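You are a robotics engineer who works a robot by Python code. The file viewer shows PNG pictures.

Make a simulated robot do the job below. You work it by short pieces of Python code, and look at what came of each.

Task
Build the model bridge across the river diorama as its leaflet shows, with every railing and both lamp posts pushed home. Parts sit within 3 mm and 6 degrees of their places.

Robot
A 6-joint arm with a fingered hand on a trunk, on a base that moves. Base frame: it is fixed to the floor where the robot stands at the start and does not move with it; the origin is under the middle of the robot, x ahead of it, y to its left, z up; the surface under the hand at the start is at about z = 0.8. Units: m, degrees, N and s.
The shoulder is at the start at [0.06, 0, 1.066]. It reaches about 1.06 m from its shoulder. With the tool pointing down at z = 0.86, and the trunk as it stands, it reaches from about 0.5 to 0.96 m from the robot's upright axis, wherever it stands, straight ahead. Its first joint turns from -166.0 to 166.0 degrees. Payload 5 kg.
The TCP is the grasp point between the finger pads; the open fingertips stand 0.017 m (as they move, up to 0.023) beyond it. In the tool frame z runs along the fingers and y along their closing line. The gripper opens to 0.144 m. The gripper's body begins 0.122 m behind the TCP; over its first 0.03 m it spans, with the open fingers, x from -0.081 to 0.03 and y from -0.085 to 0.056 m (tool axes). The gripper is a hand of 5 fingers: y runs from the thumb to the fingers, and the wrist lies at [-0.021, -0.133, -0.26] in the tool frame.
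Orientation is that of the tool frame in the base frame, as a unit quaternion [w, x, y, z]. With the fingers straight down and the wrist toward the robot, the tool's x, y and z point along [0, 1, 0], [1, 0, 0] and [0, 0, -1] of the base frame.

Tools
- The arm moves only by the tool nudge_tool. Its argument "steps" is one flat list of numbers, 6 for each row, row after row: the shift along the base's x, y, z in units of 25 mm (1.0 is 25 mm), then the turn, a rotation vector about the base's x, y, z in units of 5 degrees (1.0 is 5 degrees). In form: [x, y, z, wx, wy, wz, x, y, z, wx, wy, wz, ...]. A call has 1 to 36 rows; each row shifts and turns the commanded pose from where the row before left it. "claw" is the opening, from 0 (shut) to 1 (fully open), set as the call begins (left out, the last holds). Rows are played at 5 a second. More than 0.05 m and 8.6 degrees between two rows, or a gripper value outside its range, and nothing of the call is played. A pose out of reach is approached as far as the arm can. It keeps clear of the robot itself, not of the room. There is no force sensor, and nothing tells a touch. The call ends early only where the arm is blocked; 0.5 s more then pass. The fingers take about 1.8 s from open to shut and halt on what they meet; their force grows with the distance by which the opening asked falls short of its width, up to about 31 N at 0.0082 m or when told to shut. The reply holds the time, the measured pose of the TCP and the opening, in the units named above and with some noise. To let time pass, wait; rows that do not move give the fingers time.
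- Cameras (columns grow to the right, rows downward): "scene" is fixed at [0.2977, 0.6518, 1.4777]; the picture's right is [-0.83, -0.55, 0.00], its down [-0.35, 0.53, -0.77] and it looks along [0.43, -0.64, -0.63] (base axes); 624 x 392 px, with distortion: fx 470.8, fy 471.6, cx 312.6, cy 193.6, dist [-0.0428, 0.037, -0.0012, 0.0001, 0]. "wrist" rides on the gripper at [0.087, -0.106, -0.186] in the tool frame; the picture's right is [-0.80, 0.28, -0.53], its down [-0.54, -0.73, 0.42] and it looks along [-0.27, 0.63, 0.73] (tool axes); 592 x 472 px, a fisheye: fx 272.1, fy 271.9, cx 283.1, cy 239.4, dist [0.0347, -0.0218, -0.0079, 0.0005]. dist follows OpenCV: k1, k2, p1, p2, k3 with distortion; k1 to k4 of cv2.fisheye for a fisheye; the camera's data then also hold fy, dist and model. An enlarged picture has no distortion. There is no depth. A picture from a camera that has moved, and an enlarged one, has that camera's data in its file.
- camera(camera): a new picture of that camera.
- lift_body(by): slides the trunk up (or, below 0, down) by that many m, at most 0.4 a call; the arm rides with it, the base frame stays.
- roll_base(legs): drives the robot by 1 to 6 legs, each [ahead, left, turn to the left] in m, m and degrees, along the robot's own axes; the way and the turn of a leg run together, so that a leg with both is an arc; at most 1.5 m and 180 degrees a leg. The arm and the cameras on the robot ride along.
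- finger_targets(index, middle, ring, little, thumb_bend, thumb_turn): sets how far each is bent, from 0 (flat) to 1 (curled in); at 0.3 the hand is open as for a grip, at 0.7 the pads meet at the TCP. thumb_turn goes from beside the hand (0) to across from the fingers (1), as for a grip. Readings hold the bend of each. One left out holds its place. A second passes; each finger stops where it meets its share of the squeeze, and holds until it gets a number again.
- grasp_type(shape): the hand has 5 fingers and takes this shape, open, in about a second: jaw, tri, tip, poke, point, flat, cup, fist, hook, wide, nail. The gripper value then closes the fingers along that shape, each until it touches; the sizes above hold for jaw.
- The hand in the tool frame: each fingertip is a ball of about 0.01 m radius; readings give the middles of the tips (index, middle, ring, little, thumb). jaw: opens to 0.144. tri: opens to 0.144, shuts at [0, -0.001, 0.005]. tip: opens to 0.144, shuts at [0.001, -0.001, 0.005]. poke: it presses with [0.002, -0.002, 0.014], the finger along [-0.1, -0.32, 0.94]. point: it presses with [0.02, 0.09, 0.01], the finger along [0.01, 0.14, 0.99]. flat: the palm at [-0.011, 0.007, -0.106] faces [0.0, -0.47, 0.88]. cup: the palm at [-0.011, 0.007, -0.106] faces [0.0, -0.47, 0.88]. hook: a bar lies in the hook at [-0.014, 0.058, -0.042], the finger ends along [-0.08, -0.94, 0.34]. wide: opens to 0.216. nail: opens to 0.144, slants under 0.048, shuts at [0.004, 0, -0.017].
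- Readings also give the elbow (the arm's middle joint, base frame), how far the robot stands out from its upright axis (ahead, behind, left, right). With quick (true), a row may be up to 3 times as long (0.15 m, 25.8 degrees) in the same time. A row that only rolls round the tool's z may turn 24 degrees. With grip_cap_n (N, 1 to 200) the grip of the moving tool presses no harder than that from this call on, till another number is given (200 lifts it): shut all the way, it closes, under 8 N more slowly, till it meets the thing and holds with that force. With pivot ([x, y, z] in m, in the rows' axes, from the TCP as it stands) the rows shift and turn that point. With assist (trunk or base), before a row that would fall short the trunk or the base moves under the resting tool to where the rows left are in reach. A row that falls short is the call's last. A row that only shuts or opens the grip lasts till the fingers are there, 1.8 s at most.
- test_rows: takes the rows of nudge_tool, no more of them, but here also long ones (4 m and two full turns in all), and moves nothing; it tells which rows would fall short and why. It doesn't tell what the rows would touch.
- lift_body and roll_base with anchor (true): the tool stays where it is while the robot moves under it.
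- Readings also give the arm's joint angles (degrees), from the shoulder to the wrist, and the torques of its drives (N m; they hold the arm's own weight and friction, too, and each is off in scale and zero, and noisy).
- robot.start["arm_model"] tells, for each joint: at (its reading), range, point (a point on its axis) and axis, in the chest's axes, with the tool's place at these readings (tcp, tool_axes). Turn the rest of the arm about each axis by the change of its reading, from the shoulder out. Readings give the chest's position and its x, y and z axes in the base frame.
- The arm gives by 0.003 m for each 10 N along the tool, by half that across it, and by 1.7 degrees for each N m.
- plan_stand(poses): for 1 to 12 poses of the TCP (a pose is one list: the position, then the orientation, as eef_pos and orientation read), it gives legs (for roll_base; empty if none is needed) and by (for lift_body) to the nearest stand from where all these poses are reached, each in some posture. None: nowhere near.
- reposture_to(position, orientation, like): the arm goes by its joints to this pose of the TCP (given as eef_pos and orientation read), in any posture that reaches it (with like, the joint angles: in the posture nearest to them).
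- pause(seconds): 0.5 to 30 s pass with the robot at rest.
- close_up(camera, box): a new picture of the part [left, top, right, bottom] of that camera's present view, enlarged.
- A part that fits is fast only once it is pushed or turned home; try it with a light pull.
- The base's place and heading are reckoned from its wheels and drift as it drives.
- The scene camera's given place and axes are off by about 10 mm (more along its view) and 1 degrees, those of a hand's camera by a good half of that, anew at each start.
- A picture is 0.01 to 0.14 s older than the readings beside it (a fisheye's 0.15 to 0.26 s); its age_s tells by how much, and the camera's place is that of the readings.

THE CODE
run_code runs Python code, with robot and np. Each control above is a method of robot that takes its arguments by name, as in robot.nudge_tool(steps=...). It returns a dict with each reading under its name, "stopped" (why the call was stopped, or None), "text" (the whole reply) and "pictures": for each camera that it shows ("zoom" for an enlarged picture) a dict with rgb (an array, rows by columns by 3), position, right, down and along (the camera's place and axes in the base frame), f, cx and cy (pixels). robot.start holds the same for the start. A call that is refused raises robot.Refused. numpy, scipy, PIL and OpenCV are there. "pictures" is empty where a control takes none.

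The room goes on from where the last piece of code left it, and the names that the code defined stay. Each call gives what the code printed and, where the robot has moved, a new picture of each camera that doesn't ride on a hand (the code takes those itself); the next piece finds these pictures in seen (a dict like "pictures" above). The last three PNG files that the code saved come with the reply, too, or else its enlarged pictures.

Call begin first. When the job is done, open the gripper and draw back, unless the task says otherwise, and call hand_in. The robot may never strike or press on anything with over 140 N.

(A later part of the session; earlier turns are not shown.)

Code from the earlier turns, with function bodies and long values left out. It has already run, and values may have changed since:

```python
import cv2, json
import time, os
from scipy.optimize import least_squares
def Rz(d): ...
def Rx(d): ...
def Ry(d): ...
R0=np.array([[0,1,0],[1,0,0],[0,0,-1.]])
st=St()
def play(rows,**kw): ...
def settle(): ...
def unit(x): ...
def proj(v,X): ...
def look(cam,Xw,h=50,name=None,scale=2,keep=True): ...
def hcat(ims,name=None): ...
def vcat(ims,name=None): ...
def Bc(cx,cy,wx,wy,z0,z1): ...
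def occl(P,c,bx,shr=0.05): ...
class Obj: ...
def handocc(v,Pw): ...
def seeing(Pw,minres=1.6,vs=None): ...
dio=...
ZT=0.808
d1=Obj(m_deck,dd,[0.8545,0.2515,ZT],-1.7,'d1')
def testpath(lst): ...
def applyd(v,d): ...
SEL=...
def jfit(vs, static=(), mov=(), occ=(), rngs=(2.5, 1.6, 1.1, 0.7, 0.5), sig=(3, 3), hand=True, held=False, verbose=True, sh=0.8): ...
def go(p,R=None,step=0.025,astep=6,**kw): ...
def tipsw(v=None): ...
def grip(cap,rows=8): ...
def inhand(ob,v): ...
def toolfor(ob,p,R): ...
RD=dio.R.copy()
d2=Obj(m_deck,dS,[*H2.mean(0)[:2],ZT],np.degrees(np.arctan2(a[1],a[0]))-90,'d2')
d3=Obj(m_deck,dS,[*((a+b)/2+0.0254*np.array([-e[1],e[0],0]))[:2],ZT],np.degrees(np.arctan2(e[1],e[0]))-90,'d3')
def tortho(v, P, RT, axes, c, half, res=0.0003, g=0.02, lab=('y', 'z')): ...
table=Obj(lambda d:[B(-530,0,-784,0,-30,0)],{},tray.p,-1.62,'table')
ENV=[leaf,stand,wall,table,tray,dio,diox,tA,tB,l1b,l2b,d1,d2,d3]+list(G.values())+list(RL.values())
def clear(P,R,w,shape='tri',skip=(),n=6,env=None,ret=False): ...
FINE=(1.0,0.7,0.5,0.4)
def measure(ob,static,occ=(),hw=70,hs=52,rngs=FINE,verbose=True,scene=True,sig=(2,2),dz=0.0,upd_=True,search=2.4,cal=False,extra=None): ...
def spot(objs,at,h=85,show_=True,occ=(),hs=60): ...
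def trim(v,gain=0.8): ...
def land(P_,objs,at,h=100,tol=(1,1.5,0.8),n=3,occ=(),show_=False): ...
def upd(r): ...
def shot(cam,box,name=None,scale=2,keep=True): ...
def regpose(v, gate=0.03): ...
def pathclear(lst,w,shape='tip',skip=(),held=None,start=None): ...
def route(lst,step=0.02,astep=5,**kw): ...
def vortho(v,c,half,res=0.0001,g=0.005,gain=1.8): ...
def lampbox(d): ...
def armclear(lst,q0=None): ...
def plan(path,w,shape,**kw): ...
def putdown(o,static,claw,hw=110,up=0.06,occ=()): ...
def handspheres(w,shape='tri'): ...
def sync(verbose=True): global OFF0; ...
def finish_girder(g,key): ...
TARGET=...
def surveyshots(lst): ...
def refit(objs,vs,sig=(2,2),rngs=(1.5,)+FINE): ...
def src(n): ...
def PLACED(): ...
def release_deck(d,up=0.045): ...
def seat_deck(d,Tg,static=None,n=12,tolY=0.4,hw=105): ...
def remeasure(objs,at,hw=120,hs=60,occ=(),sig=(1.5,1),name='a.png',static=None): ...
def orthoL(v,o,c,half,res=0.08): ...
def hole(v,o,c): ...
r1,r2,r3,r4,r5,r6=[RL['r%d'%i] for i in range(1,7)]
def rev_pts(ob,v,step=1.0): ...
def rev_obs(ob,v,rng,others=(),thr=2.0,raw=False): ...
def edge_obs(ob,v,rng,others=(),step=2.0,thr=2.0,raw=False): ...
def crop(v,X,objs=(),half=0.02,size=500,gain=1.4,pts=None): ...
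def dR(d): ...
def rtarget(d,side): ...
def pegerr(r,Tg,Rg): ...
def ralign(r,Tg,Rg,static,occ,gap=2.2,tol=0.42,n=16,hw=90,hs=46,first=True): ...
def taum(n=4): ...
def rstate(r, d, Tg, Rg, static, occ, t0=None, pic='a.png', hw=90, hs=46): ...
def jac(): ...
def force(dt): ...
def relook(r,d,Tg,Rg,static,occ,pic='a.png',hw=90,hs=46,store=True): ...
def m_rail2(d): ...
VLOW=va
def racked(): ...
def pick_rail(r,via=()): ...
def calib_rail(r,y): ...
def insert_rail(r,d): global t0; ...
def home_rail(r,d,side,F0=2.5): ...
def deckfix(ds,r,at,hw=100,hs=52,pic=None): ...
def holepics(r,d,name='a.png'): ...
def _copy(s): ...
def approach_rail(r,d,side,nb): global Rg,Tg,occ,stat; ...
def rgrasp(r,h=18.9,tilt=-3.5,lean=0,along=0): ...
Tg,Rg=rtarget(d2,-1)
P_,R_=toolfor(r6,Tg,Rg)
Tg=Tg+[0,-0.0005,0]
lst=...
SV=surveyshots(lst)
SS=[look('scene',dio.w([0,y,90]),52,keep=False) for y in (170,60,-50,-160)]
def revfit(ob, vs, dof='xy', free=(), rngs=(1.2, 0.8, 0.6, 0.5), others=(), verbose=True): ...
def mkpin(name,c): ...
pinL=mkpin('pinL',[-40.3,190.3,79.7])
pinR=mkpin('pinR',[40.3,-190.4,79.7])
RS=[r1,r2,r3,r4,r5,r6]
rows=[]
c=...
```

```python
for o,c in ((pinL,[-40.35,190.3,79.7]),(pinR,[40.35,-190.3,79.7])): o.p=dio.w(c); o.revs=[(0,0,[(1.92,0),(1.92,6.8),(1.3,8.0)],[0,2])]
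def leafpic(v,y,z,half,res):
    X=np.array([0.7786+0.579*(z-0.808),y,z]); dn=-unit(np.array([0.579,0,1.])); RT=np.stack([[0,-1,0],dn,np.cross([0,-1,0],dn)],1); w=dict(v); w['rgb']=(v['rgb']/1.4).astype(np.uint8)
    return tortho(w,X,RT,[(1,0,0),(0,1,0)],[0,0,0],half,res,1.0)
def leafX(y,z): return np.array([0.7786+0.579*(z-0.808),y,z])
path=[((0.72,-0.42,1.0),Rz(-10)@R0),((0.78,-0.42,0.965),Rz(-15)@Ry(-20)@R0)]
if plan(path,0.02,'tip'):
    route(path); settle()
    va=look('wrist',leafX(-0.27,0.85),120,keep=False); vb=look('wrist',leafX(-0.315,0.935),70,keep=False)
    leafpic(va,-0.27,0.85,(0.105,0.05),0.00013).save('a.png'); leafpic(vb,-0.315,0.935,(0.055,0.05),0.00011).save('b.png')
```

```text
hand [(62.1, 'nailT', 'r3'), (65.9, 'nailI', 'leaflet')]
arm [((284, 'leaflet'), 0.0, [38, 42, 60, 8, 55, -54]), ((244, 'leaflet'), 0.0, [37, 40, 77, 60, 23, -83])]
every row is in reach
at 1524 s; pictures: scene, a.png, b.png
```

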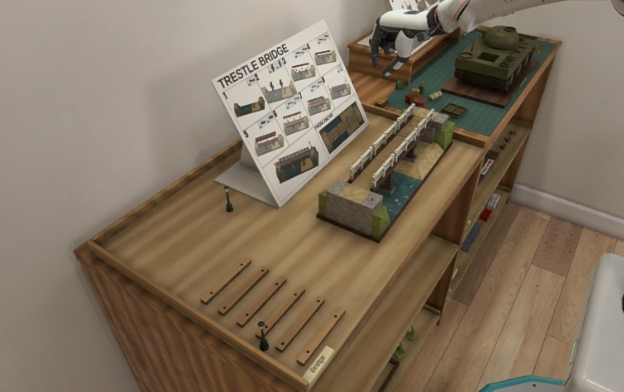

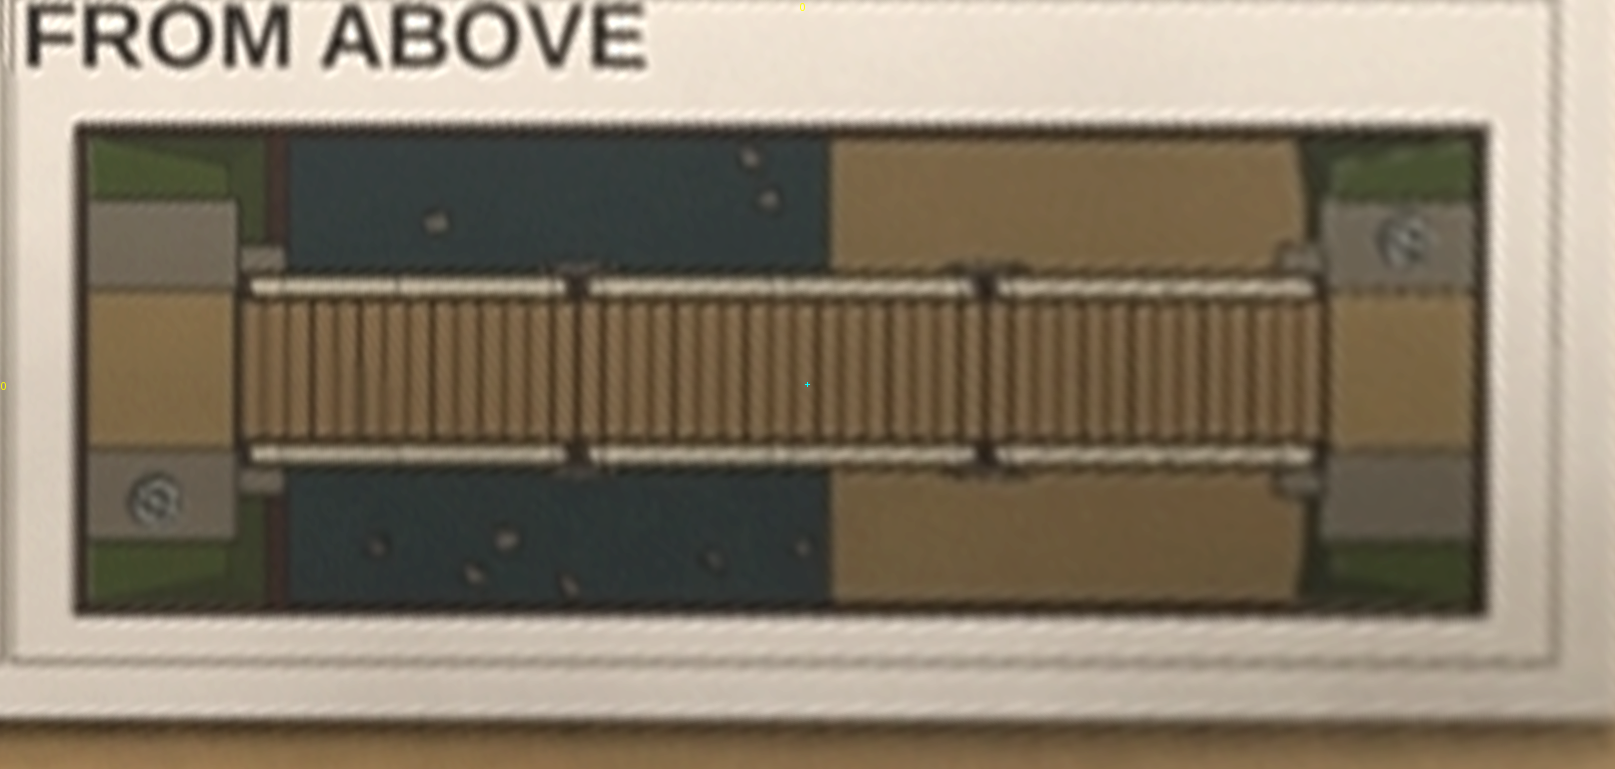

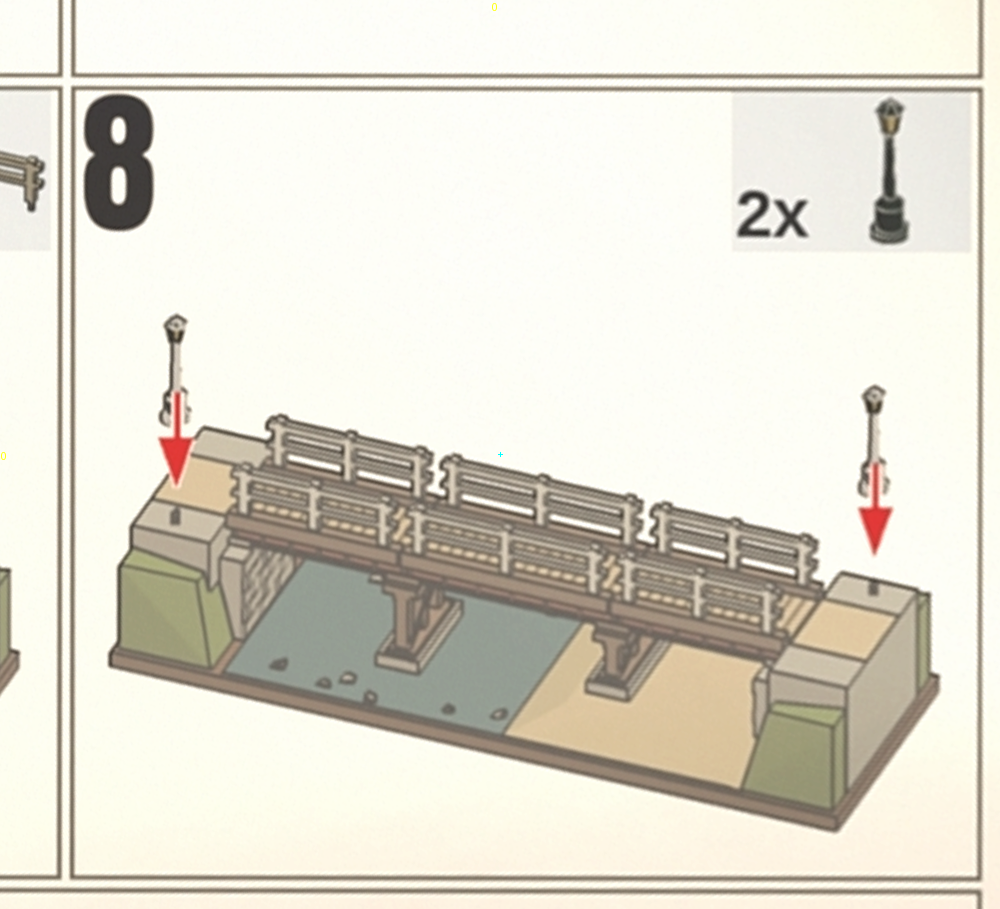

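```python
ims=[]
for y,z in ((-0.3478,0.8662),(-0.185,0.8372),(-0.3578,0.9612)):
    v=look('wrist',leafX(y,z),40,keep=False); ims.append(leafpic(v,y,z,(0.009,0.009),0.00003).point(lambda a:min(255,int(a*(1.5 if z<0.9 else 1)))))
hcat(ims,'a.png')
```

```text
at 1524 s; pictures: a.png
```

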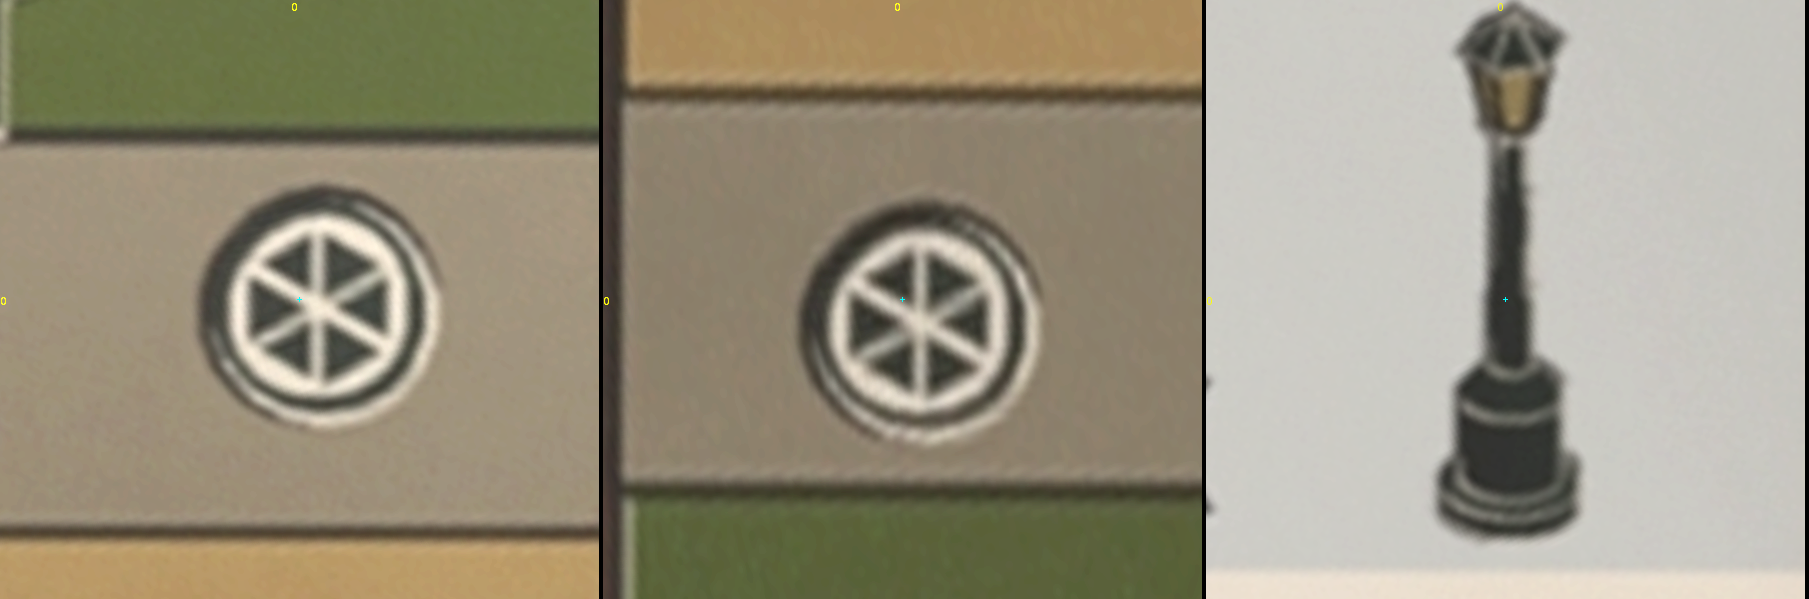

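```python
L1=[o for o in ENV if o.name=='lamp1'][0]; L2=[o for o in ENV if o.name=='lamp2'][0]
path=[((0.72,-0.40,1.02),Rz(-5)@R0),((0.68,-0.05,1.03),Rz(10)@R0)]
if plan(path,0.02,'tip'): route(path); settle()
for yaw in (-90,-75,-60,-45,-30,0,15,30,45,60,75):
    R_=Rz(yaw)@Ry(-3)@R0; P_=L1.p+[0,0,0.062]; pth=[((0.76,0.15,1.02),R_),(P_+[0,0,0.06],R_),(P_,R_)]
    print(yaw,clear(P_,R_,0.02,'tip',skip=[L1,table],n=2),pathclear(pth,0.02,'tip',skip=[L1]),armclear(pth)[-1],testpath(pth)[:22])
```

```text
hand [(75.7, 'nailI', 'leaflet'), (87.1, 'nailT', 'r3')]
arm [((263, 'leaflet'), 0.0, [38, 40, 59, 9, 59, -60]), ((295, 'leaflet'), 0.0, [11, 11, 100, 11, 41, -46])]
every row is in reach
-90 [(6.9, 'middle', 'leaflet'), (55.7, 'nailI', 'stand')] [(89.4, 'nailT', 'r1'), (8.1, 'index', 'leaflet'), (6.9, 'middle', 'leaflet')] ((132, 'leaflet'), 33.3, [-17, 79, 12, -75, 110, 70]) would fall short: row 
-75 [(4.5, 'ring', 'leaflet'), (55.6, 'nailI', 'stand')] [(89.4, 'nailT', 'r1'), (6.0, 'middle', 'leaflet'), (4.5, 'middle', 'leaflet')] ((130, 'leaflet'), 13.7, [-17, 79, 12, -73, 105, 60]) would fall short: row 
-60 [(-0.6, 'ring', 'leaflet'), (56.6, 'nailI', 'stand')] [(89.4, 'nailT', 'r1'), (5.1, 'middle', 'leaflet'), (-1.1, 'ring', 'leaflet')] ((124, 'leaflet'), 0.0, [-17, 69, 31, -66, 88, 60]) every row is in reach

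-45 [(-4.3, 'little', 'leaflet'), (58.4, 'nailI', 'stand')] [(89.4, 'nailT', 'r1'), (-0.4, 'ring', 'leaflet'), (-4.3, 'little', 'leaflet')] ((120, 'leaflet'), 0.0, [-15, 58, 51, -60, 66, 61]) every row is in reach

-30 [(-11.5, 'little', 'leaflet'), (55.7, 'palm', 'stand')] [(89.4, 'nailT', 'r1'), (-2.4, 'ring', 'leaflet'), (-11.5, 'little', 'leaflet')] ((113, 'leaflet'), 0.0, [-13, 52, 61, -53, 50, 54]) every row is in reach

0 [(-19.1, 'palm', 'leaflet'), (59.3, 'palm', 'stand')] [(89.4, 'nailT', 'r1'), (-12.0, 'little', 'leaflet'), (-23.7, 'palm', 'leaflet')] ((92, 'leaflet'), 0.0, [-7, 48, 69, -18, 28, 8]) every row is in reach

15 [(-19.1, 'palm', 'leaflet'), (56.1, 'palm', 'stand')] [(89.4, 'nailT', 'r1'), (-12.8, 'little', 'leaflet'), (-19.1, 'palm', 'leaflet')] ((80, 'leaflet'), 0.0, [-3, 49, 66, 9, 30, -32]) every row is in reach

30 [(-19.7, 'palm', 'leaflet'), (52.2, 'palm', 'stand')] [(89.4, 'nailT', 'r1'), (-7.2, 'palm', 'leaflet'), (-19.7, 'palm', 'leaflet')] ((66, 'leaflet'), 0.0, [-1, 53, 60, 22, 41, -62]) every row is in reach

45 [(-22.2, 'palm', 'leaflet'), (44.6, 'palm', 'stand')] [(89.4, 'nailT', 'r1'), (-4.5, 'palm', 'leaflet'), (-22.2, 'palm', 'leaflet')] ((49, 'leaflet'), 0.0, [1, 59, 48, 23, 57, -81]) every row is in reach

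60 [(-26.1, 'palm', 'leaflet'), (35.1, 'palm', 'stand')] [(89.4, 'nailT', 'r1'), (-4.8, 'palm', 'leaflet'), (-26.1, 'palm', 'leaflet')] ((28, 'leaflet'), 0.0, [3, 73, 24, 15, 80, -96]) would fall short: row 
75 [(-24.4, 'palm', 'leaflet'), (18.5, 'wrist', 'stand')] [(89.4, 'nailT', 'r1'), (-7.5, 'palm', 'leaflet'), (-24.4, 'palm', 'leaflet')] ((27, 'leaflet'), 16.9, [3, 79, 12, 13, 92, -110]) would fall short: row
at 1531 s; pictures: scene
```

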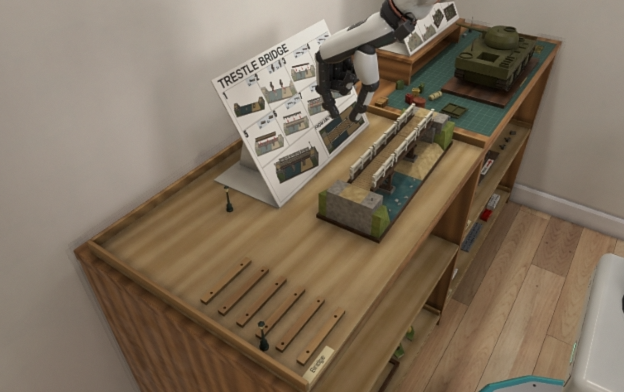

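```python
def lgrasp(l,yaw,lean,h=57.0,tilt=-3):
    R=Rz(yaw)@Ry(tilt)@Rx(lean)@R0; return l.p+[0,0,h/1000]-R@[0.0005,-0.001,0.005],R
for yaw in (-60,-45,-30,-15,0,15,30):
  for lean in (-15,-22,-30):
    P_,R_=lgrasp(L1,yaw,lean); pth=[((0.76,0.15,1.02),R_),(P_+[0,0.02,0.06],R_),(P_,R_)]
    print(yaw,lean,clear(P_,R_,0.02,'tip',skip=[L1,table],n=1),pathclear(pth,0.02,'tip',skip=[L1])[1:],armclear(pth)[-1],testpath(pth)[:5])
```

```text
-60 -15 [(10.4, 'ring', 'leaflet')] [(27.8, 'ring', 'leaflet'), (10.4, 'ring', 'leaflet')] ((132, 'leaflet'), 28.6, [-18, 80, 12, -74, 102, 42]) would
-60 -22 [(12.6, 'palm', 'leaflet')] [(30.7, 'ring', 'leaflet'), (12.6, 'palm', 'leaflet')] ((137, 'leaflet'), 44.2, [-18, 80, 12, -77, 103, 39]) would
-60 -30 [(19.7, 'palm', 'leaflet')] [(34.8, 'ring', 'leaflet'), (19.7, 'palm', 'leaflet')] ((143, 'leaflet'), 61.6, [-19, 81, 12, -80, 105, 35]) would
-45 -15 [(2.9, 'little', 'leaflet')] [(27.0, 'ring', 'leaflet'), (2.9, 'little', 'leaflet')] ((130, 'leaflet'), 8.4, [-18, 80, 12, -71, 96, 33]) would
-45 -22 [(10.0, 'little', 'leaflet')] [(32.6, 'ring', 'leaflet'), (10.0, 'little', 'leaflet')] ((139, 'leaflet'), 22.4, [-19, 80, 12, -75, 98, 30]) would
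-45 -30 [(18.8, 'little', 'leaflet')] [(39.1, 'ring', 'leaflet'), (18.8, 'little', 'leaflet')] ((149, 'leaflet'), 38.1, [-20, 81, 12, -80, 99, 27]) would
-30 -15 [(-0.1, 'little', 'leaflet')] [(27.0, 'little', 'leaflet'), (-0.1, 'little', 'leaflet')] ((126, 'leaflet'), 0.0, [-17, 65, 39, -64, 74, 37]) every
-30 -22 [(9.0, 'little', 'leaflet')] [(33.7, 'little', 'leaflet'), (9.0, 'little', 'leaflet')] ((136, 'leaflet'), 0.7, [-18, 80, 12, -71, 92, 20]) would
-30 -30 [(20.2, 'little', 'leaflet')] [(42.2, 'little', 'leaflet'), (20.2, 'little', 'leaflet')] ((150, 'leaflet'), 13.8, [-20, 81, 12, -77, 93, 18]) would
-15 -15 [(3.0, 'little', 'leaflet')] [(22.1, 'little', 'leaflet'), (3.0, 'little', 'leaflet')] ((121, 'leaflet'), 0.0, [-15, 56, 55, -58, 54, 35]) every
-15 -22 [(13.2, 'little', 'leaflet')] [(31.6, 'little', 'leaflet'), (13.2, 'little', 'leaflet')] ((133, 'leaflet'), 0.0, [-17, 60, 48, -64, 63, 31]) every
-15 -30 [(24.2, 'little', 'leaflet')] [(42.9, 'little', 'leaflet'), (24.2, 'little', 'leaflet')] ((148, 'leaflet'), 0.0, [-19, 67, 38, -72, 74, 24]) every
0 -15 [(8.4, 'little', 'leaflet')] [(23.3, 'little', 'leaflet'), (8.4, 'little', 'leaflet')] ((114, 'leaflet'), 0.0, [-12, 50, 65, -49, 38, 25]) every
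0 -22 [(19.5, 'little', 'leaflet')] [(33.7, 'little', 'leaflet'), (19.5, 'little', 'leaflet')] ((127, 'leaflet'), 0.0, [-15, 53, 62, -59, 44, 28]) every
0 -30 [(30.0, 'little', 'leaflet')] [(46.1, 'little', 'leaflet'), (30.0, 'little', 'leaflet')] ((142, 'leaflet'), 0.0, [-18, 56, 59, -69, 52, 28]) every
15 -15 [(12.8, 'little', 'leaflet')] [(29.6, 'little', 'leaflet'), (12.8, 'little', 'leaflet')] ((104, 'leaflet'), 0.0, [-9, 48, 69, -28, 26, 0]) every
15 -22 [(21.7, 'little', 'leaflet')] [(39.4, 'little', 'leaflet'), (21.7, 'little', 'leaflet')] ((118, 'leaflet'), 0.0, [-12, 48, 70, -47, 28, 14]) every
15 -30 [(33.1, 'little', 'leaflet')] [(51.2, 'little', 'leaflet'), (33.1, 'little', 'leaflet')] ((134, 'leaflet'), 0.0, [-15, 49, 71, -65, 33, 26]) every
30 -15 [(15.9, 'little', 'leaflet')] [(34.2, 'little', 'leaflet'), (15.9, 'little', 'leaflet')] ((93, 'leaflet'), 0.0, [-6, 47, 70, 6, 24, -44]) every
30 -22 [(23.3, 'little', 'leaflet')] [(44.2, 'little', 'leaflet'), (23.3, 'little', 'leaflet')] ((108, 'leaflet'), 0.0, [-8, 46, 74, -14, 18, -25]) every
30 -30 [(32.7, 'little', 'leaflet')] [(56.0, 'little', 'leaflet'), (32.7, 'little', 'leaflet')] ((124, 'leaflet'), 0.0, [-11, 45, 77, -51, 16, 9]) every
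at 1531 s; pictures: scene
```

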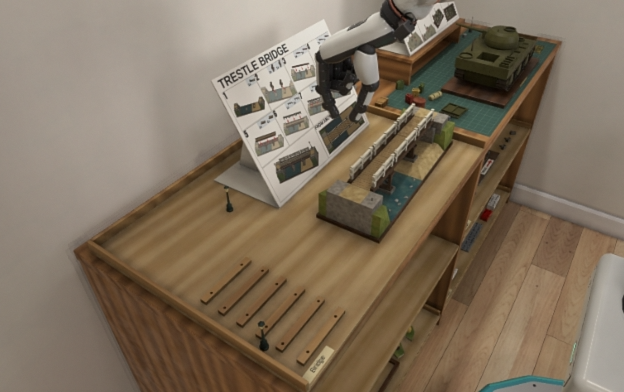

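```python
LV=[]; c=L1.p+[0,0,0.034]
poses=[((0.80,0.14,0.96),Rz(20)@Rx(-25)@R0),((0.86,0.13,0.915),Rz(10)@Rx(-30)@R0),((0.875,0.14,0.915),Rz(-20)@Rx(-25)@R0)]
if plan([((0.72,0.12,1.02),Rz(20)@Rx(-10)@R0)]+poses,0.02,'tip'):
    go((0.72,0.12,1.02),Rz(20)@Rx(-10)@R0)
    for P_,R_ in poses:
        go(P_,R_,astep=4); settle(); v=look('wrist',c,62,keep=False); w=shot('wrist',[100,80,380,360],keep=False); d,n=regpose(w); print(np.round(d[:3]*1000,2),n); 
        v['o0'],v['R0']=v['o'],v['R']
        if n>40: applyd(v,np.r_[d[:3],0,0,0])
        LV.append(v)
    LV.append(look('scene',c,36,keep=False))
    hcat([vortho(v,c,(0.014,0.042),0.0001,0.005) for v in LV],'a.png'); hcat([crop(v,L1.p+[0,0,0.06],[],0.013,400,gain=2) for v in LV],'b.png')
```

```text
hand [(88.8, 'nailT', 'r1'), (85.6, 'nailI', 'lamp1'), (27.0, 'nailI', 'lamp1'), (27.3, 'nailI', 'lamp1')]
arm [((293, 'leaflet'), 0.0, [-10, 17, 94, -13, 36, -20]), ((229, 'leaflet'), 0.0, [-17, 33, 82, -46, 35, 6]), ((176, 'leaflet'), 0.0, [-18, 49, 64, -60, 47, 15]), ((175, 'leaflet'), 4.5, [-20, 77, 12, -68, 91, 9])]
every row is in reach
[ 0.11 -0.08 -0.34] 51
[-3.27  3.94 -6.93] 7
[ 16.39   5.55 -24.43] 3
at 1541 s; pictures: scene, a.png, b.png
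```

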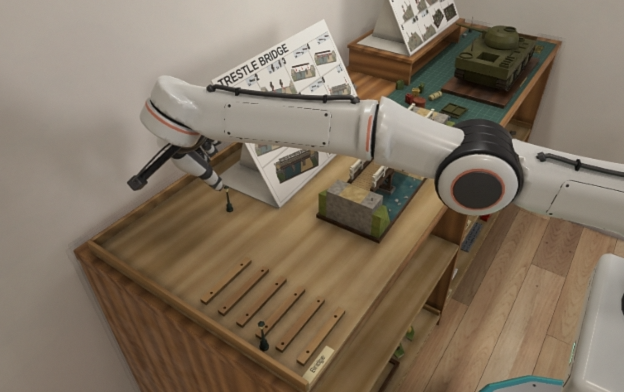

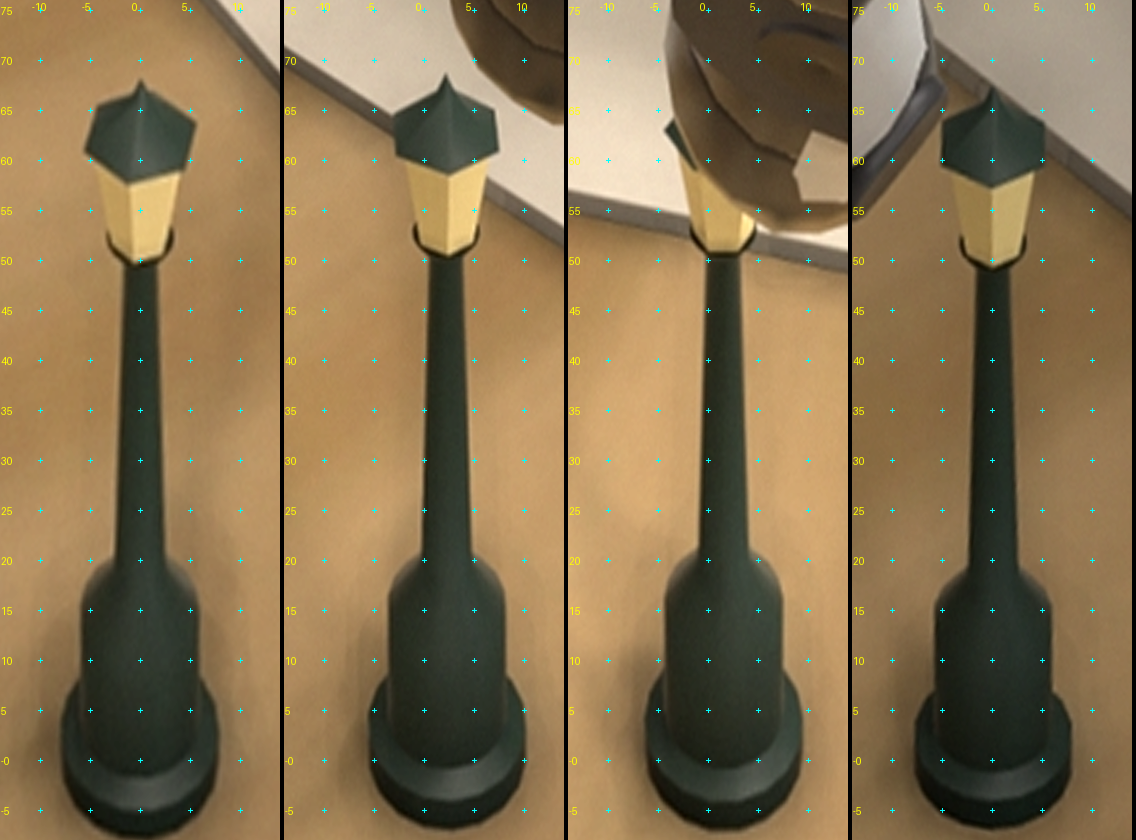

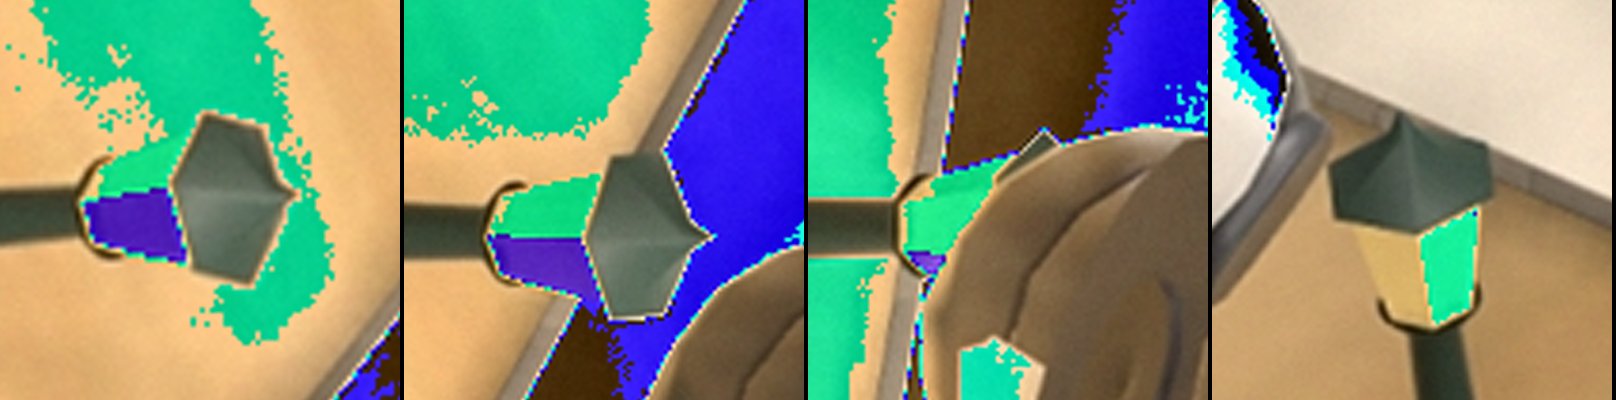

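```python
_rp0=rev_pts if '_rp0' not in globals() else _rp0
def rev_pts(ob,v,step=1.0):
    P,T=_rp0(ob,v,step)
    if not getattr(ob,'hexcap',None): return P,T
    rc,zc=ob.hexcap; c=(v['o']-ob.p)@ob.R*1000; V=np.array([[rc*np.cos(a),rc*np.sin(a),zc] for a in np.radians(np.arange(7)*60)]); n=max(2,int(rc/step)); t=(np.arange(n)+.5)/n
    P2=np.concatenate([V[i]+(V[i+1]-V[i])*t[:,None] for i in range(6)]); T2=np.repeat(unit(np.diff(V,axis=0)),n,0)
    top=np.array([(2.9,52.3),(4.1,zc-0.4),(rc*0.86,zc-0.3),(rc*0.86,zc),(0.6,zc+4.2),(0,zc+6)]); P=np.r_[P,P2]; T=np.r_[T,T2]
    Q=P[:,None]+unit(c-P)[:,None]*np.r_[np.arange(0.4,12,0.3),np.arange(12,90,0.8)][None,:,None]
    ok=~(np.hypot(Q[...,0],Q[...,1])<np.interp(Q[...,2],top[:,1],top[:,0],left=0,right=0)-0.1).any(1); return P[ok],T[ok]
for l in (L1,L2): l.noedge=True; l.rstep=0.8; l.revs=[(0,0,[(7.85,0),(7.85,2.7),(5.85,4.3),(5.85,14.5),(2.5,18.5),(1.65,51.0)],[0,1])]
L1.hexcap=None
revfit(L1,[LV[0],LV[3]],'xy',[[(0,0),(1,0)],[(1,1)],[(2,0),(3,0)],[(3,1)],[(4,0)],[(4,1)],[(5,0)]])
best=[]
for rc in (5.6,5.8,6.0,6.2):
  for zc in (61.6,62,62.4,62.8,63.2):
    for yw in (12,14,16,18,20):
        L1.hexcap=(rc,zc); L1.R=Rz(yw); s=0
        for v in (LV[0],LV[3]):
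            e=rev_obs(L1,v,0.8); k=e['P'][:,2]>60; r=((proj(v,L1.w(e['P'][k]))-e['t'][k])*e['n'][k]).sum(1)/e['sc']; s+=np.exp(-(r/0.2)**2).mean()
        best.append((round(s,2),rc,zc,yw))
best.sort(reverse=True); print(best[:5]); L1.hexcap=L2.hexcap=best[0][1:3]; L1.R=Rz(best[0][3]); L2.revs=L1.revs
hcat([crop(v,L1.p+[0,0,0.033],[L1],0.035,800,gain=1.5) for v in (LV[0],LV[3])],'a.png')
for yaw in (best[0][3]-30,best[0][3]+30):
  for lean in (-20,-25,-30):
    P_,R_=lgrasp(L1,yaw,lean); pth=[((0.84,0.15,0.96),R_),(P_+[0,0.01,0.04],R_),(P_,R_)]
    print(yaw,lean,clear(P_,R_,0.02,'tip',skip=[L1,table],n=1),clear(P_,R_,0.02,'tip',env=[L1],n=1),pathclear(pth,0.02,'tip',skip=[L1]),armclear(pth)[-1],testpath(pth)[:5])
```

```text
lamp1 [872.57 103.9  808.  ] dio [246.75 293.35   0.  ] [[7.86, 0.0], [7.86, 2.88], [5.88, 4.3], [5.88, 14.79], [2.54, 18.66], [1.59, 51.0]] [(131, 192), (190, 196)]
[(np.float64(1.13), 6.0, 62.4, 16), (np.float64(1.12), 6.0, 62.4, 14), (np.float64(1.12), 5.8, 62.4, 16), (np.float64(1.1), 5.8, 62.4, 14), (np.float64(1.08), 6.0, 62.4, 18)]
-14 -20 [(11.2, 'little', 'leaflet')] [(1.8, 'thumb', 'lamp1')] [(52.0, 'little', 'leaflet'), (17.2, 'little', 'leaflet'), (11.2, 'little', 'leaflet')] ((129, 'leaflet'), 0.0, [-16, 58, 53, -62, 59, 33]) every
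-14 -25 [(17.5, 'little', 'leaflet')] [(1.8, 'thumb', 'lamp1')] [(54.1, 'little', 'leaflet'), (24.5, 'little', 'leaflet'), (17.5, 'little', 'leaflet')] ((138, 'leaflet'), 0.0, [-18, 61, 47, -67, 65, 30]) every
-14 -30 [(24.5, 'little', 'leaflet')] [(1.8, 'thumb', 'lamp1')] [(56.3, 'little', 'leaflet'), (32.0, 'little', 'leaflet'), (24.5, 'little', 'leaflet')] ((147, 'leaflet'), 0.0, [-19, 65, 41, -71, 72, 25]) every
46 -20 [(24.2, 'little', 'leaflet')] [(1.8, 'thumb', 'lamp1')] [(48.4, 'little', 'leaflet'), (32.4, 'little', 'leaflet'), (24.2, 'little', 'leaflet')] ((91, 'leaflet'), 0.0, [-4, 47, 72, 29, 26, -84]) every
46 -25 [(27.7, 'thumb', 'leaflet')] [(1.8, 'thumb', 'lamp1')] [(49.0, 'little', 'leaflet'), (37.8, 'little', 'leaflet'), (27.7, 'thumb', 'leaflet')] ((101, 'leaflet'), 0.0, [-5, 45, 76, 31, 19, -84]) every
46 -30 [(29.7, 'thumb', 'leaflet')] [(1.9, 'thumb', 'lamp1')] [(49.7, 'little', 'leaflet'), (39.6, 'thumb', 'leaflet'), (29.7, 'thumb', 'leaflet')] ((111, 'leaflet'), 0.0, [-7, 44, 80, 32, 11, -84]) every
at 1541 s; pictures: scene, a.png
```

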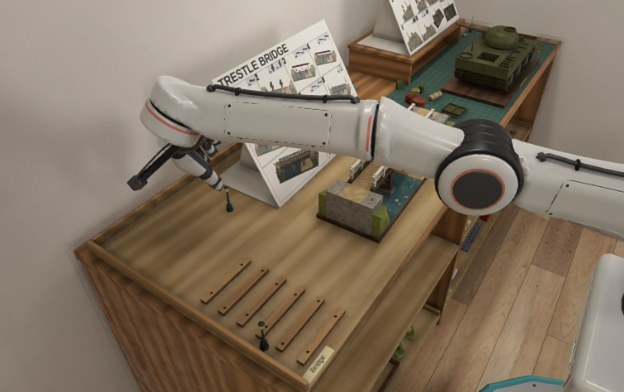

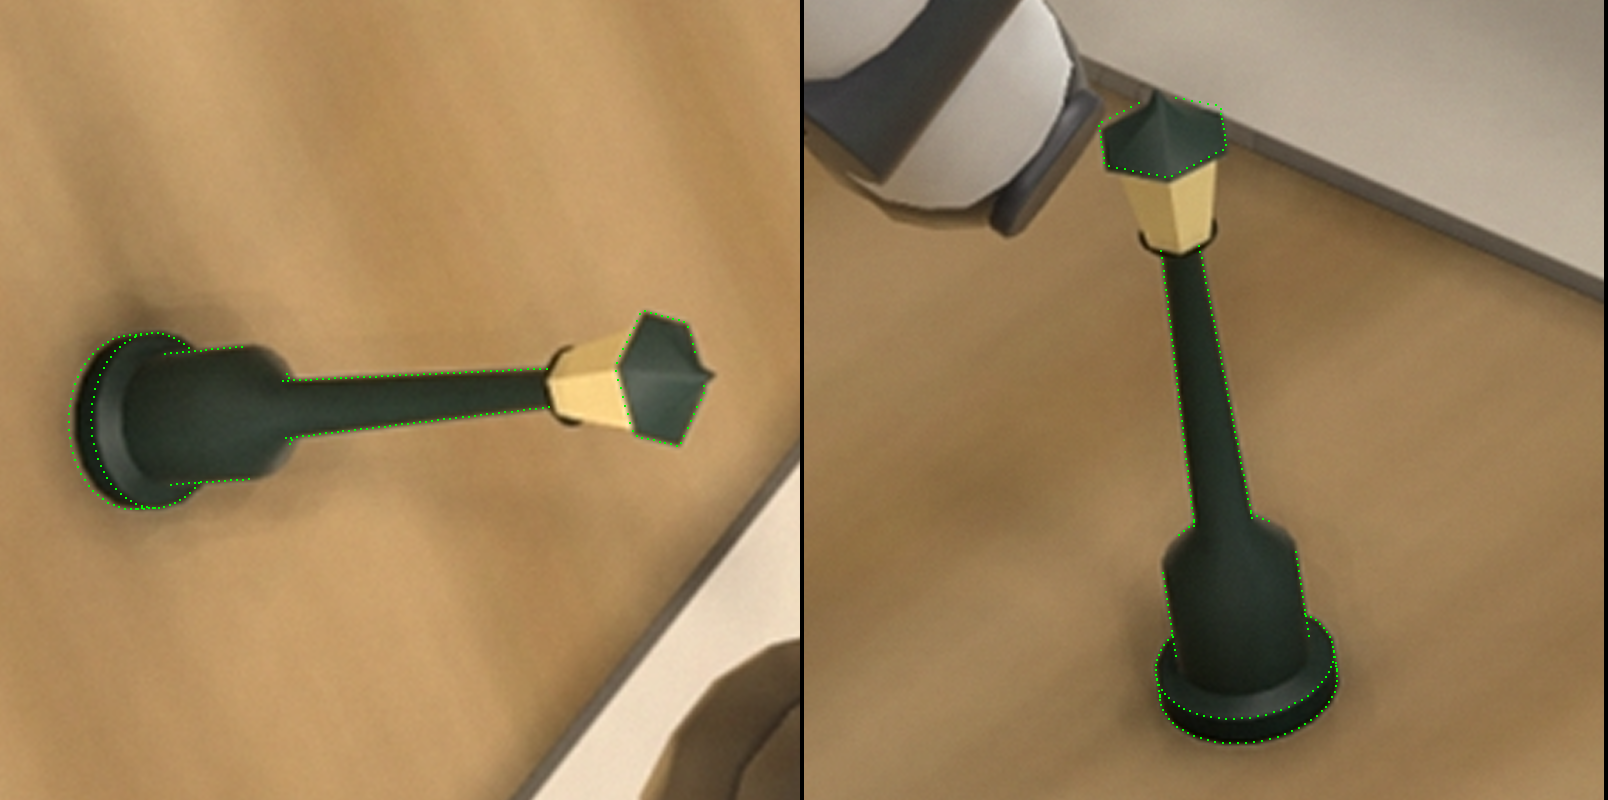

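```python
L1.R=Rz(15.5); sync(False)
PL,RLg=lgrasp(L1,45.5,-20,h=57.0)
for pin,yaw in ((pinL,30),(pinL,-30),(pinL,90),(pinR,30),(pinR,-30),(pinR,90)):
    tmp=Obj(L1.fn,{},pin.p); P_,R_=lgrasp(tmp,yaw+0.3,-20); pth=[((0.68,0.05,1.03),Rz(30)@Rx(-10)@R0),(P_+[0,0,0.06],R_),(P_,R_)]
    print(pin.name,yaw,clear(P_,R_,0.02,'tip',n=1),armclear(pth)[-1],testpath(pth)[:5])
path=[((0.84,0.15,0.96),Rz(10)@Rx(-22)@R0),((0.85,0.14,0.94),RLg),(PL+[0,0.003,0.034],RLg)]
if plan(path,0.02,'tip'):
    route(path,step=0.012,astep=4); settle(); print(st.w,st.tips[[0,4]].tolist())
    go(PL+[0,0,0.022],step=0.006); settle(); v=spot([L1],L1.p+[0,0,0.035],62,False)
    s=look('scene',L1.p+[0,0,0.055],40,keep=False); hcat([crop(w,L1.p+[0,0,0.05],[L1],0.05,700,pts=tipsw(v)[[0,4]]) for w in (v,s)],'a.png')
```

```text
pinL 30 [(31.6, 'thumb', 'r6')] ((383, 'leaflet'), 0.0, [3, -3, 132, 39, 12, -81]) every
pinL -30 [(17.2, 'nailI', 'r6')] ((342, 'leaflet'), 0.0, [-16, 10, 116, -73, 60, 60]) every
pinL 90 [(14.5, 'nailT', 'r6')] ((329, 'leaflet'), 0.0, [18, 14, 111, 31, 74, -163]) every
pinR 30 [(32.1, 'index', 'r3')] ((311, 'leaflet'), 0.0, [42, 31, 86, 38, 50, -124]) every
pinR -30 [(19.8, 'nailT', 'r3')] ((267, 'leaflet'), 0.0, [26, 28, 92, -52, 31, 24]) every
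pinR 90 [(17.0, 'nailI', 'r3')] ((272, 'leaflet'), 23.8, [43, 60, 35, 0, 117, -172]) would
hand [(35.3, 'nailI', 'lamp1'), (54.4, 'nailT', 'lamp1'), (14.1, 'thumb', 'lamp1')]
arm [((183, 'leaflet'), 0.0, [-17, 42, 67, -48, 47, 9]), ((152, 'leaflet'), 0.0, [-7, 39, 75, 18, 29, -71]), ((109, 'leaflet'), 0.0, [-4, 44, 71, 23, 29, -78])]
every row is in reach
0.0207 [[0.0011, 0.0198, 0.0053], [0.0005, -0.0214, 0.0038]]
landed [1.27 1.21 0.45] read [ 2.2  0.6 -0.3] sd [0.4  0.07 0.42] {'lamp1:w': [212, 216]}
at 1550 s; pictures: scene, a.png
```

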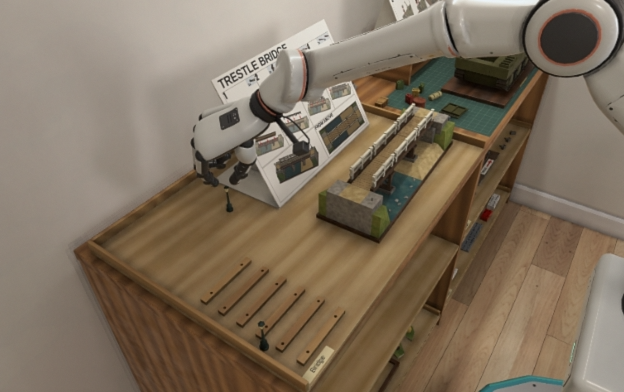

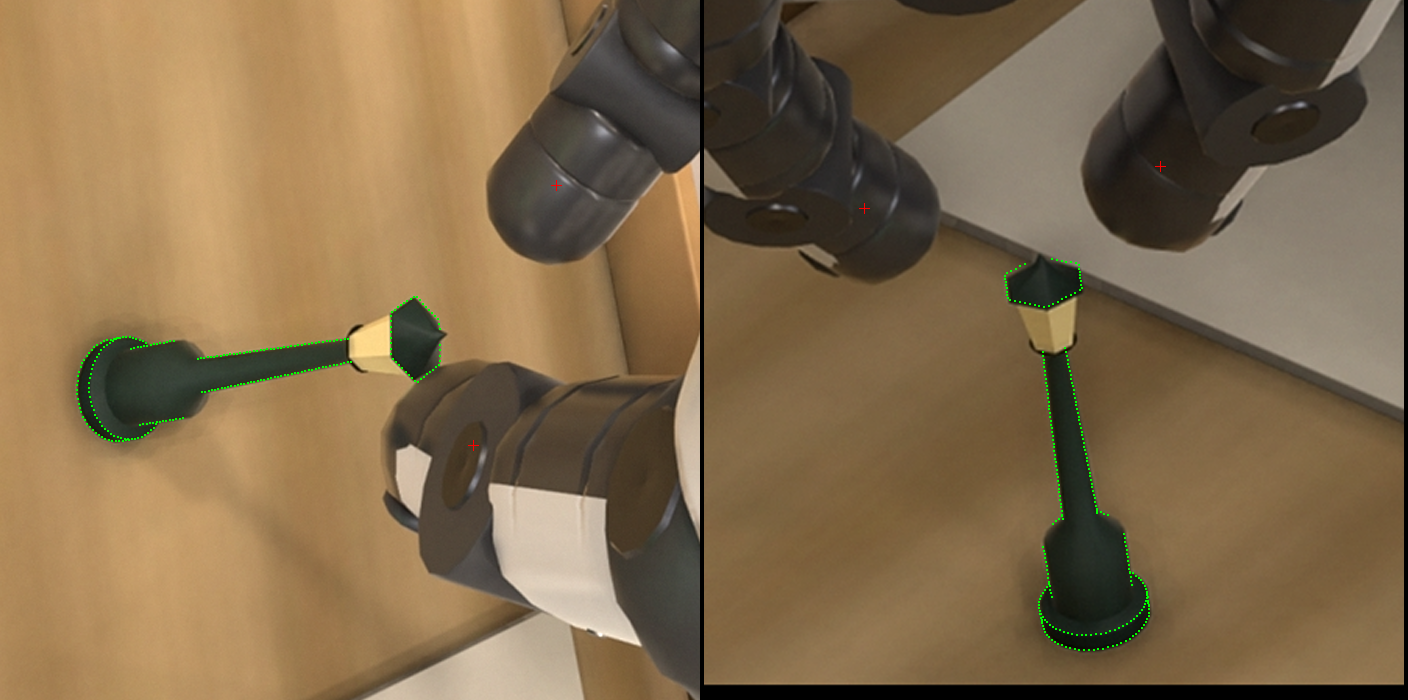

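```python
trim(v,0.7); at=L1.p+[0,0,0.035]
v=land(PL,[L1],at,62,tol=(0.7,0.7,0.8),n=5); T_=(tipsw(v)[[0,4]]-L1.p)@Rz(45.5)*1000; print(np.round(T_,1))
inhand(L1,v); grip(5,rows=12); settle()
def lmeasure(l,static,occ=(),sig=(1.5,1.5,0.7,2.5,2.5,2.0),rngs=(2,1.5)+FINE,hw=75,hs=36,verbose=True,cal=False,search=0,dz=-0.008):
    vs=measure(l,static,occ,hw=hw,hs=hs,rngs=rngs,sig=sig,verbose=verbose,cal=cal,search=search,dz=dz); return vs
lmeasure(L1,[]); print(L1.hp*1000); hcat([crop(w,L1.p+[0,0,0.04],[L1],0.045,700,pts=tipsw(st.vs[0])[[0,4]]) for w in st.vs],'a.png')
```

```text
landed [-1.52  0.67 -0.23] read [-0.8 -1.   0.1] sd [0.39 0.05 0.36] {'lamp1:w': [225, 228]}
landed [-0.18 -0.25 -0.38] read [-0.  -0.8 -0.7] sd [0.41 0.05 0.39] {'lamp1:w': [222, 228]}
[[ 20.6   1.3  57.5]
 [-20.6  -0.6  56.4]]
width 0.0 tips [[0.0021, 0.0074, 0.0061], [-0.0125, -0.0034, -0.0813], [0.0003, -0.0133, 0.0041]]
hand [ 0.04  0.18 -0.13] sd [0.5  0.54 0.55] {'lamp1:w': [61, 178], 'lamp1:s': [62, 186]}
   lamp1 p=[872.55 101.55 807.16] yaw,ry,rx=[15.37  2.33 -1.66] sd [0.58 0.21 0.56 0.36 0.39 1.98]
[19.9166 -5.1054 57.8386]
at 1558 s; pictures: scene, a.png
```

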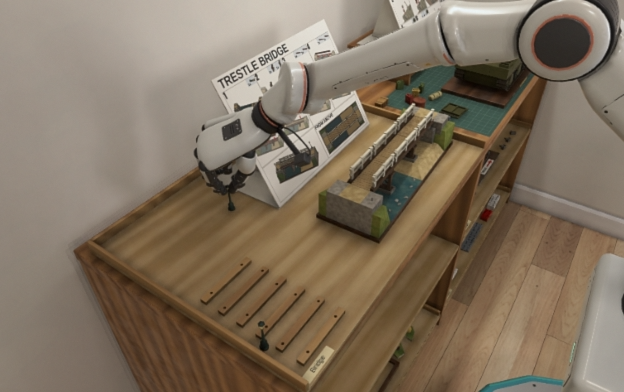

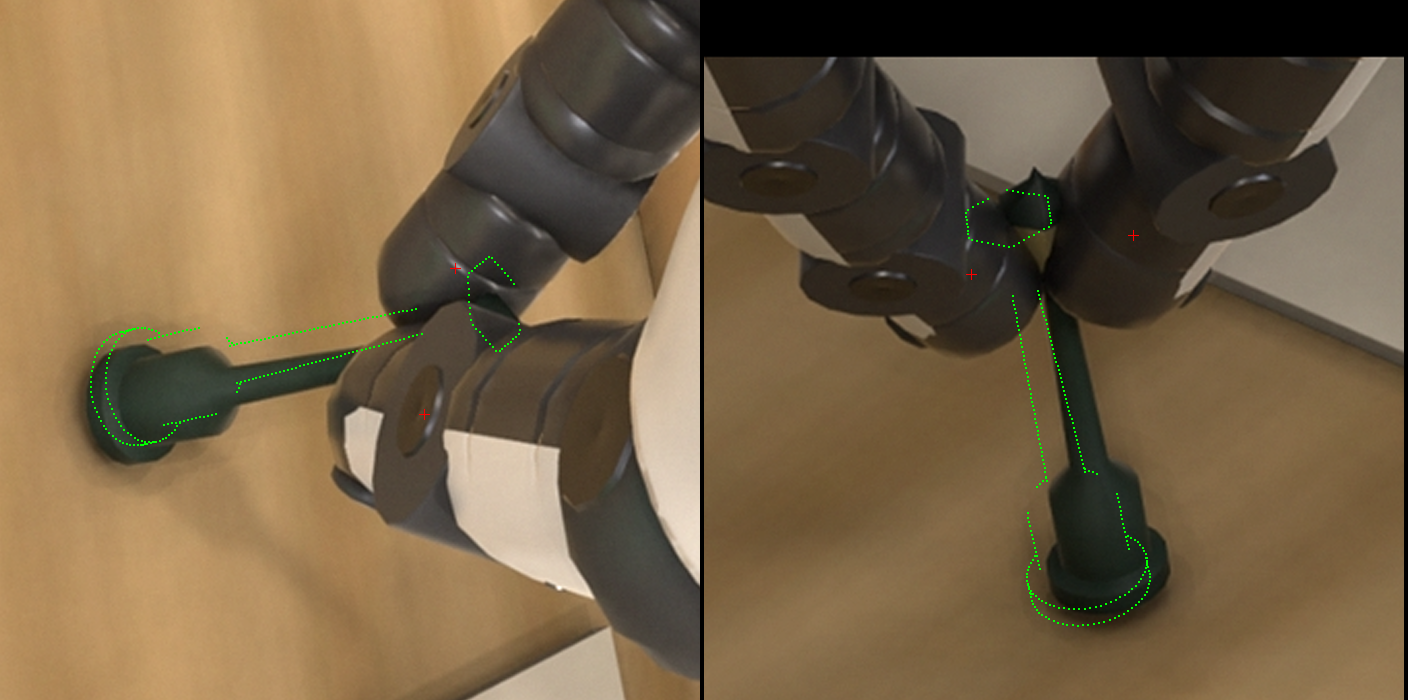

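```python
_ro0=rev_obs if '_ro0' not in globals() else _ro0
def rev_obs(ob,v,rng,others=(),thr=2.0,raw=False):
    if not getattr(ob,'dark',False): return _ro0(ob,v,rng,others,thr,raw)
    P,T=rev_pts(ob,v,ob.rstep); c=(v['o']-ob.p)@ob.R*1000; front=(P[:,:2]@unit(c[:2]))>0.5
    ok=~((abs(T[:,2])<1e-6)&front&(P[:,2]>1)&(P[:,2]<50))&(P[:,2]<(99 if getattr(ob,'usecap',False) else 48)); Pw=ob.w(P)
    for o in others: ok&=~occl((Pw-o.p)@o.R*1000,(v['o']-o.p)@o.R*1000,o.bx(),0.3)
    uv=proj(v,Pw); H,W=v['rgb'].shape[:2]; ok&=(uv[:,0]>4)&(uv[:,0]<W-5)&(uv[:,1]>4)&(uv[:,1]<H-5)&~handocc(v,Pw)
    if ok.sum()<2: return None
    P,T,Pw,uv=P[ok],T[ok],Pw[ok],uv[ok]; tg=proj(v,ob.w(P+T))-uv; sc=v['f']/((Pw.mean(0)-v['o'])@v['R'][:,2])/1000
    good=np.linalg.norm(tg,axis=1)>0.2*sc; tg=unit(tg); n=np.c_[-tg[:,1],tg[:,0]]; n*=np.sign(((uv-proj(v,ob.w(P*[0,0,1])))*n).sum(1)+1e-9)[:,None]
    R_=max(rng*sc,1.5); s=np.arange(-np.ceil(R_)-1,np.ceil(R_)+1.01,0.5); prof=0
    if 'lum' not in v: v['lum']=cv2.GaussianBlur(v['rgb'].astype(np.float32)@np.float32([0.6,0.3,0.1]),(0,0),0.6)
    for a in (-0.3*sc,0,0.3*sc):
        Q=(uv[:,None]+n[:,None]*s[None,:,None]+tg[:,None]*a).astype(np.float32); prof=prof+cv2.remap(v['lum'],Q[...,0],Q[...,1],cv2.INTER_LINEAR,borderMode=cv2.BORDER_REPLICATE)/3
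    g=np.maximum(prof[:,2:]-prof[:,:-2],0)*np.clip((110-prof[:,:-2])/30,0.05,1) ; s=s[1:-1]
    if raw:
        J=np.stack([((proj(v,Pw+0.001*np.eye(3)[k])-uv)*n).sum(1) for k in range(3)],1); return dict(g=np.sqrt(np.minimum(g[good],25)),J=J[good],s0=s[0])
    g=np.maximum(prof[:,2:]-prof[:,:-2],0)
    pk=np.zeros_like(g); pk[:,1:-1]=(g[:,1:-1]>=g[:,:-2])&(g[:,1:-1]>g[:,2:]); sco=np.minimum(g,60)*pk*np.exp(-0.5*(s/(0.9*R_))**2)*np.clip((120-prof[:,:-2])/40,0.05,1); j=np.clip(sco.argmax(1),1,len(s)-2); r_=np.arange(len(j))
    a,b,c_=g[r_,j-1],g[r_,j],g[r_,j+1]; off=s[j]+0.5*np.clip(0.5*(a-c_)/(a-2*b+c_-1e-9),-1,1); N=int(good.sum()); good&=(b>4)&(sco.max(1)>0)
    if good.sum()==0: return None
    return dict(ob=ob,v=v,P=P[good],t=(uv+n*off[:,None])[good],n=n[good],sc=sc,w=np.minimum(b[good]/15,1)**0.5,N=N)
L1.dark=L2.dark=True
vs=st.vs; L1.p=np.array([0.87257,0.1039,ZT])+Rz(45.5)@[-0.003,0,0]; L1.R=Rz(15.5)
jfit(vs,[],[L1],rngs=(5,4,3,2,1.5)+FINE,sig=(3,3,2,5,5,0.01),hand=False); inhand(L1,vs[0]); print(L1.hp*1000, 'lantern in tool',(L1.hp+L1.hR@[0,0,0.057])*1000)
hcat([crop(w,L1.p+[0,0,0.04],[L1],0.045,700,pts=tipsw(st.vs[0])[[0,4]]) for w in st.vs],'a.png')
```

```text
hand [ 0.04  0.18 -0.13] sd [0. 0. 0.] {'lamp1:w': [94, 124], 'lamp1:s': [135, 143]}
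   lamp1 p=[870.96  99.39 808.08] yaw,ry,rx=[15.5   1.52 -0.29] sd [0.15 0.1  0.18 0.28 0.42 0.01]
[19.2949 -7.702  56.9   ] lantern in tool [-1.1073 -2.4213  3.939 ]
at 1558 s; pictures: a.png
```

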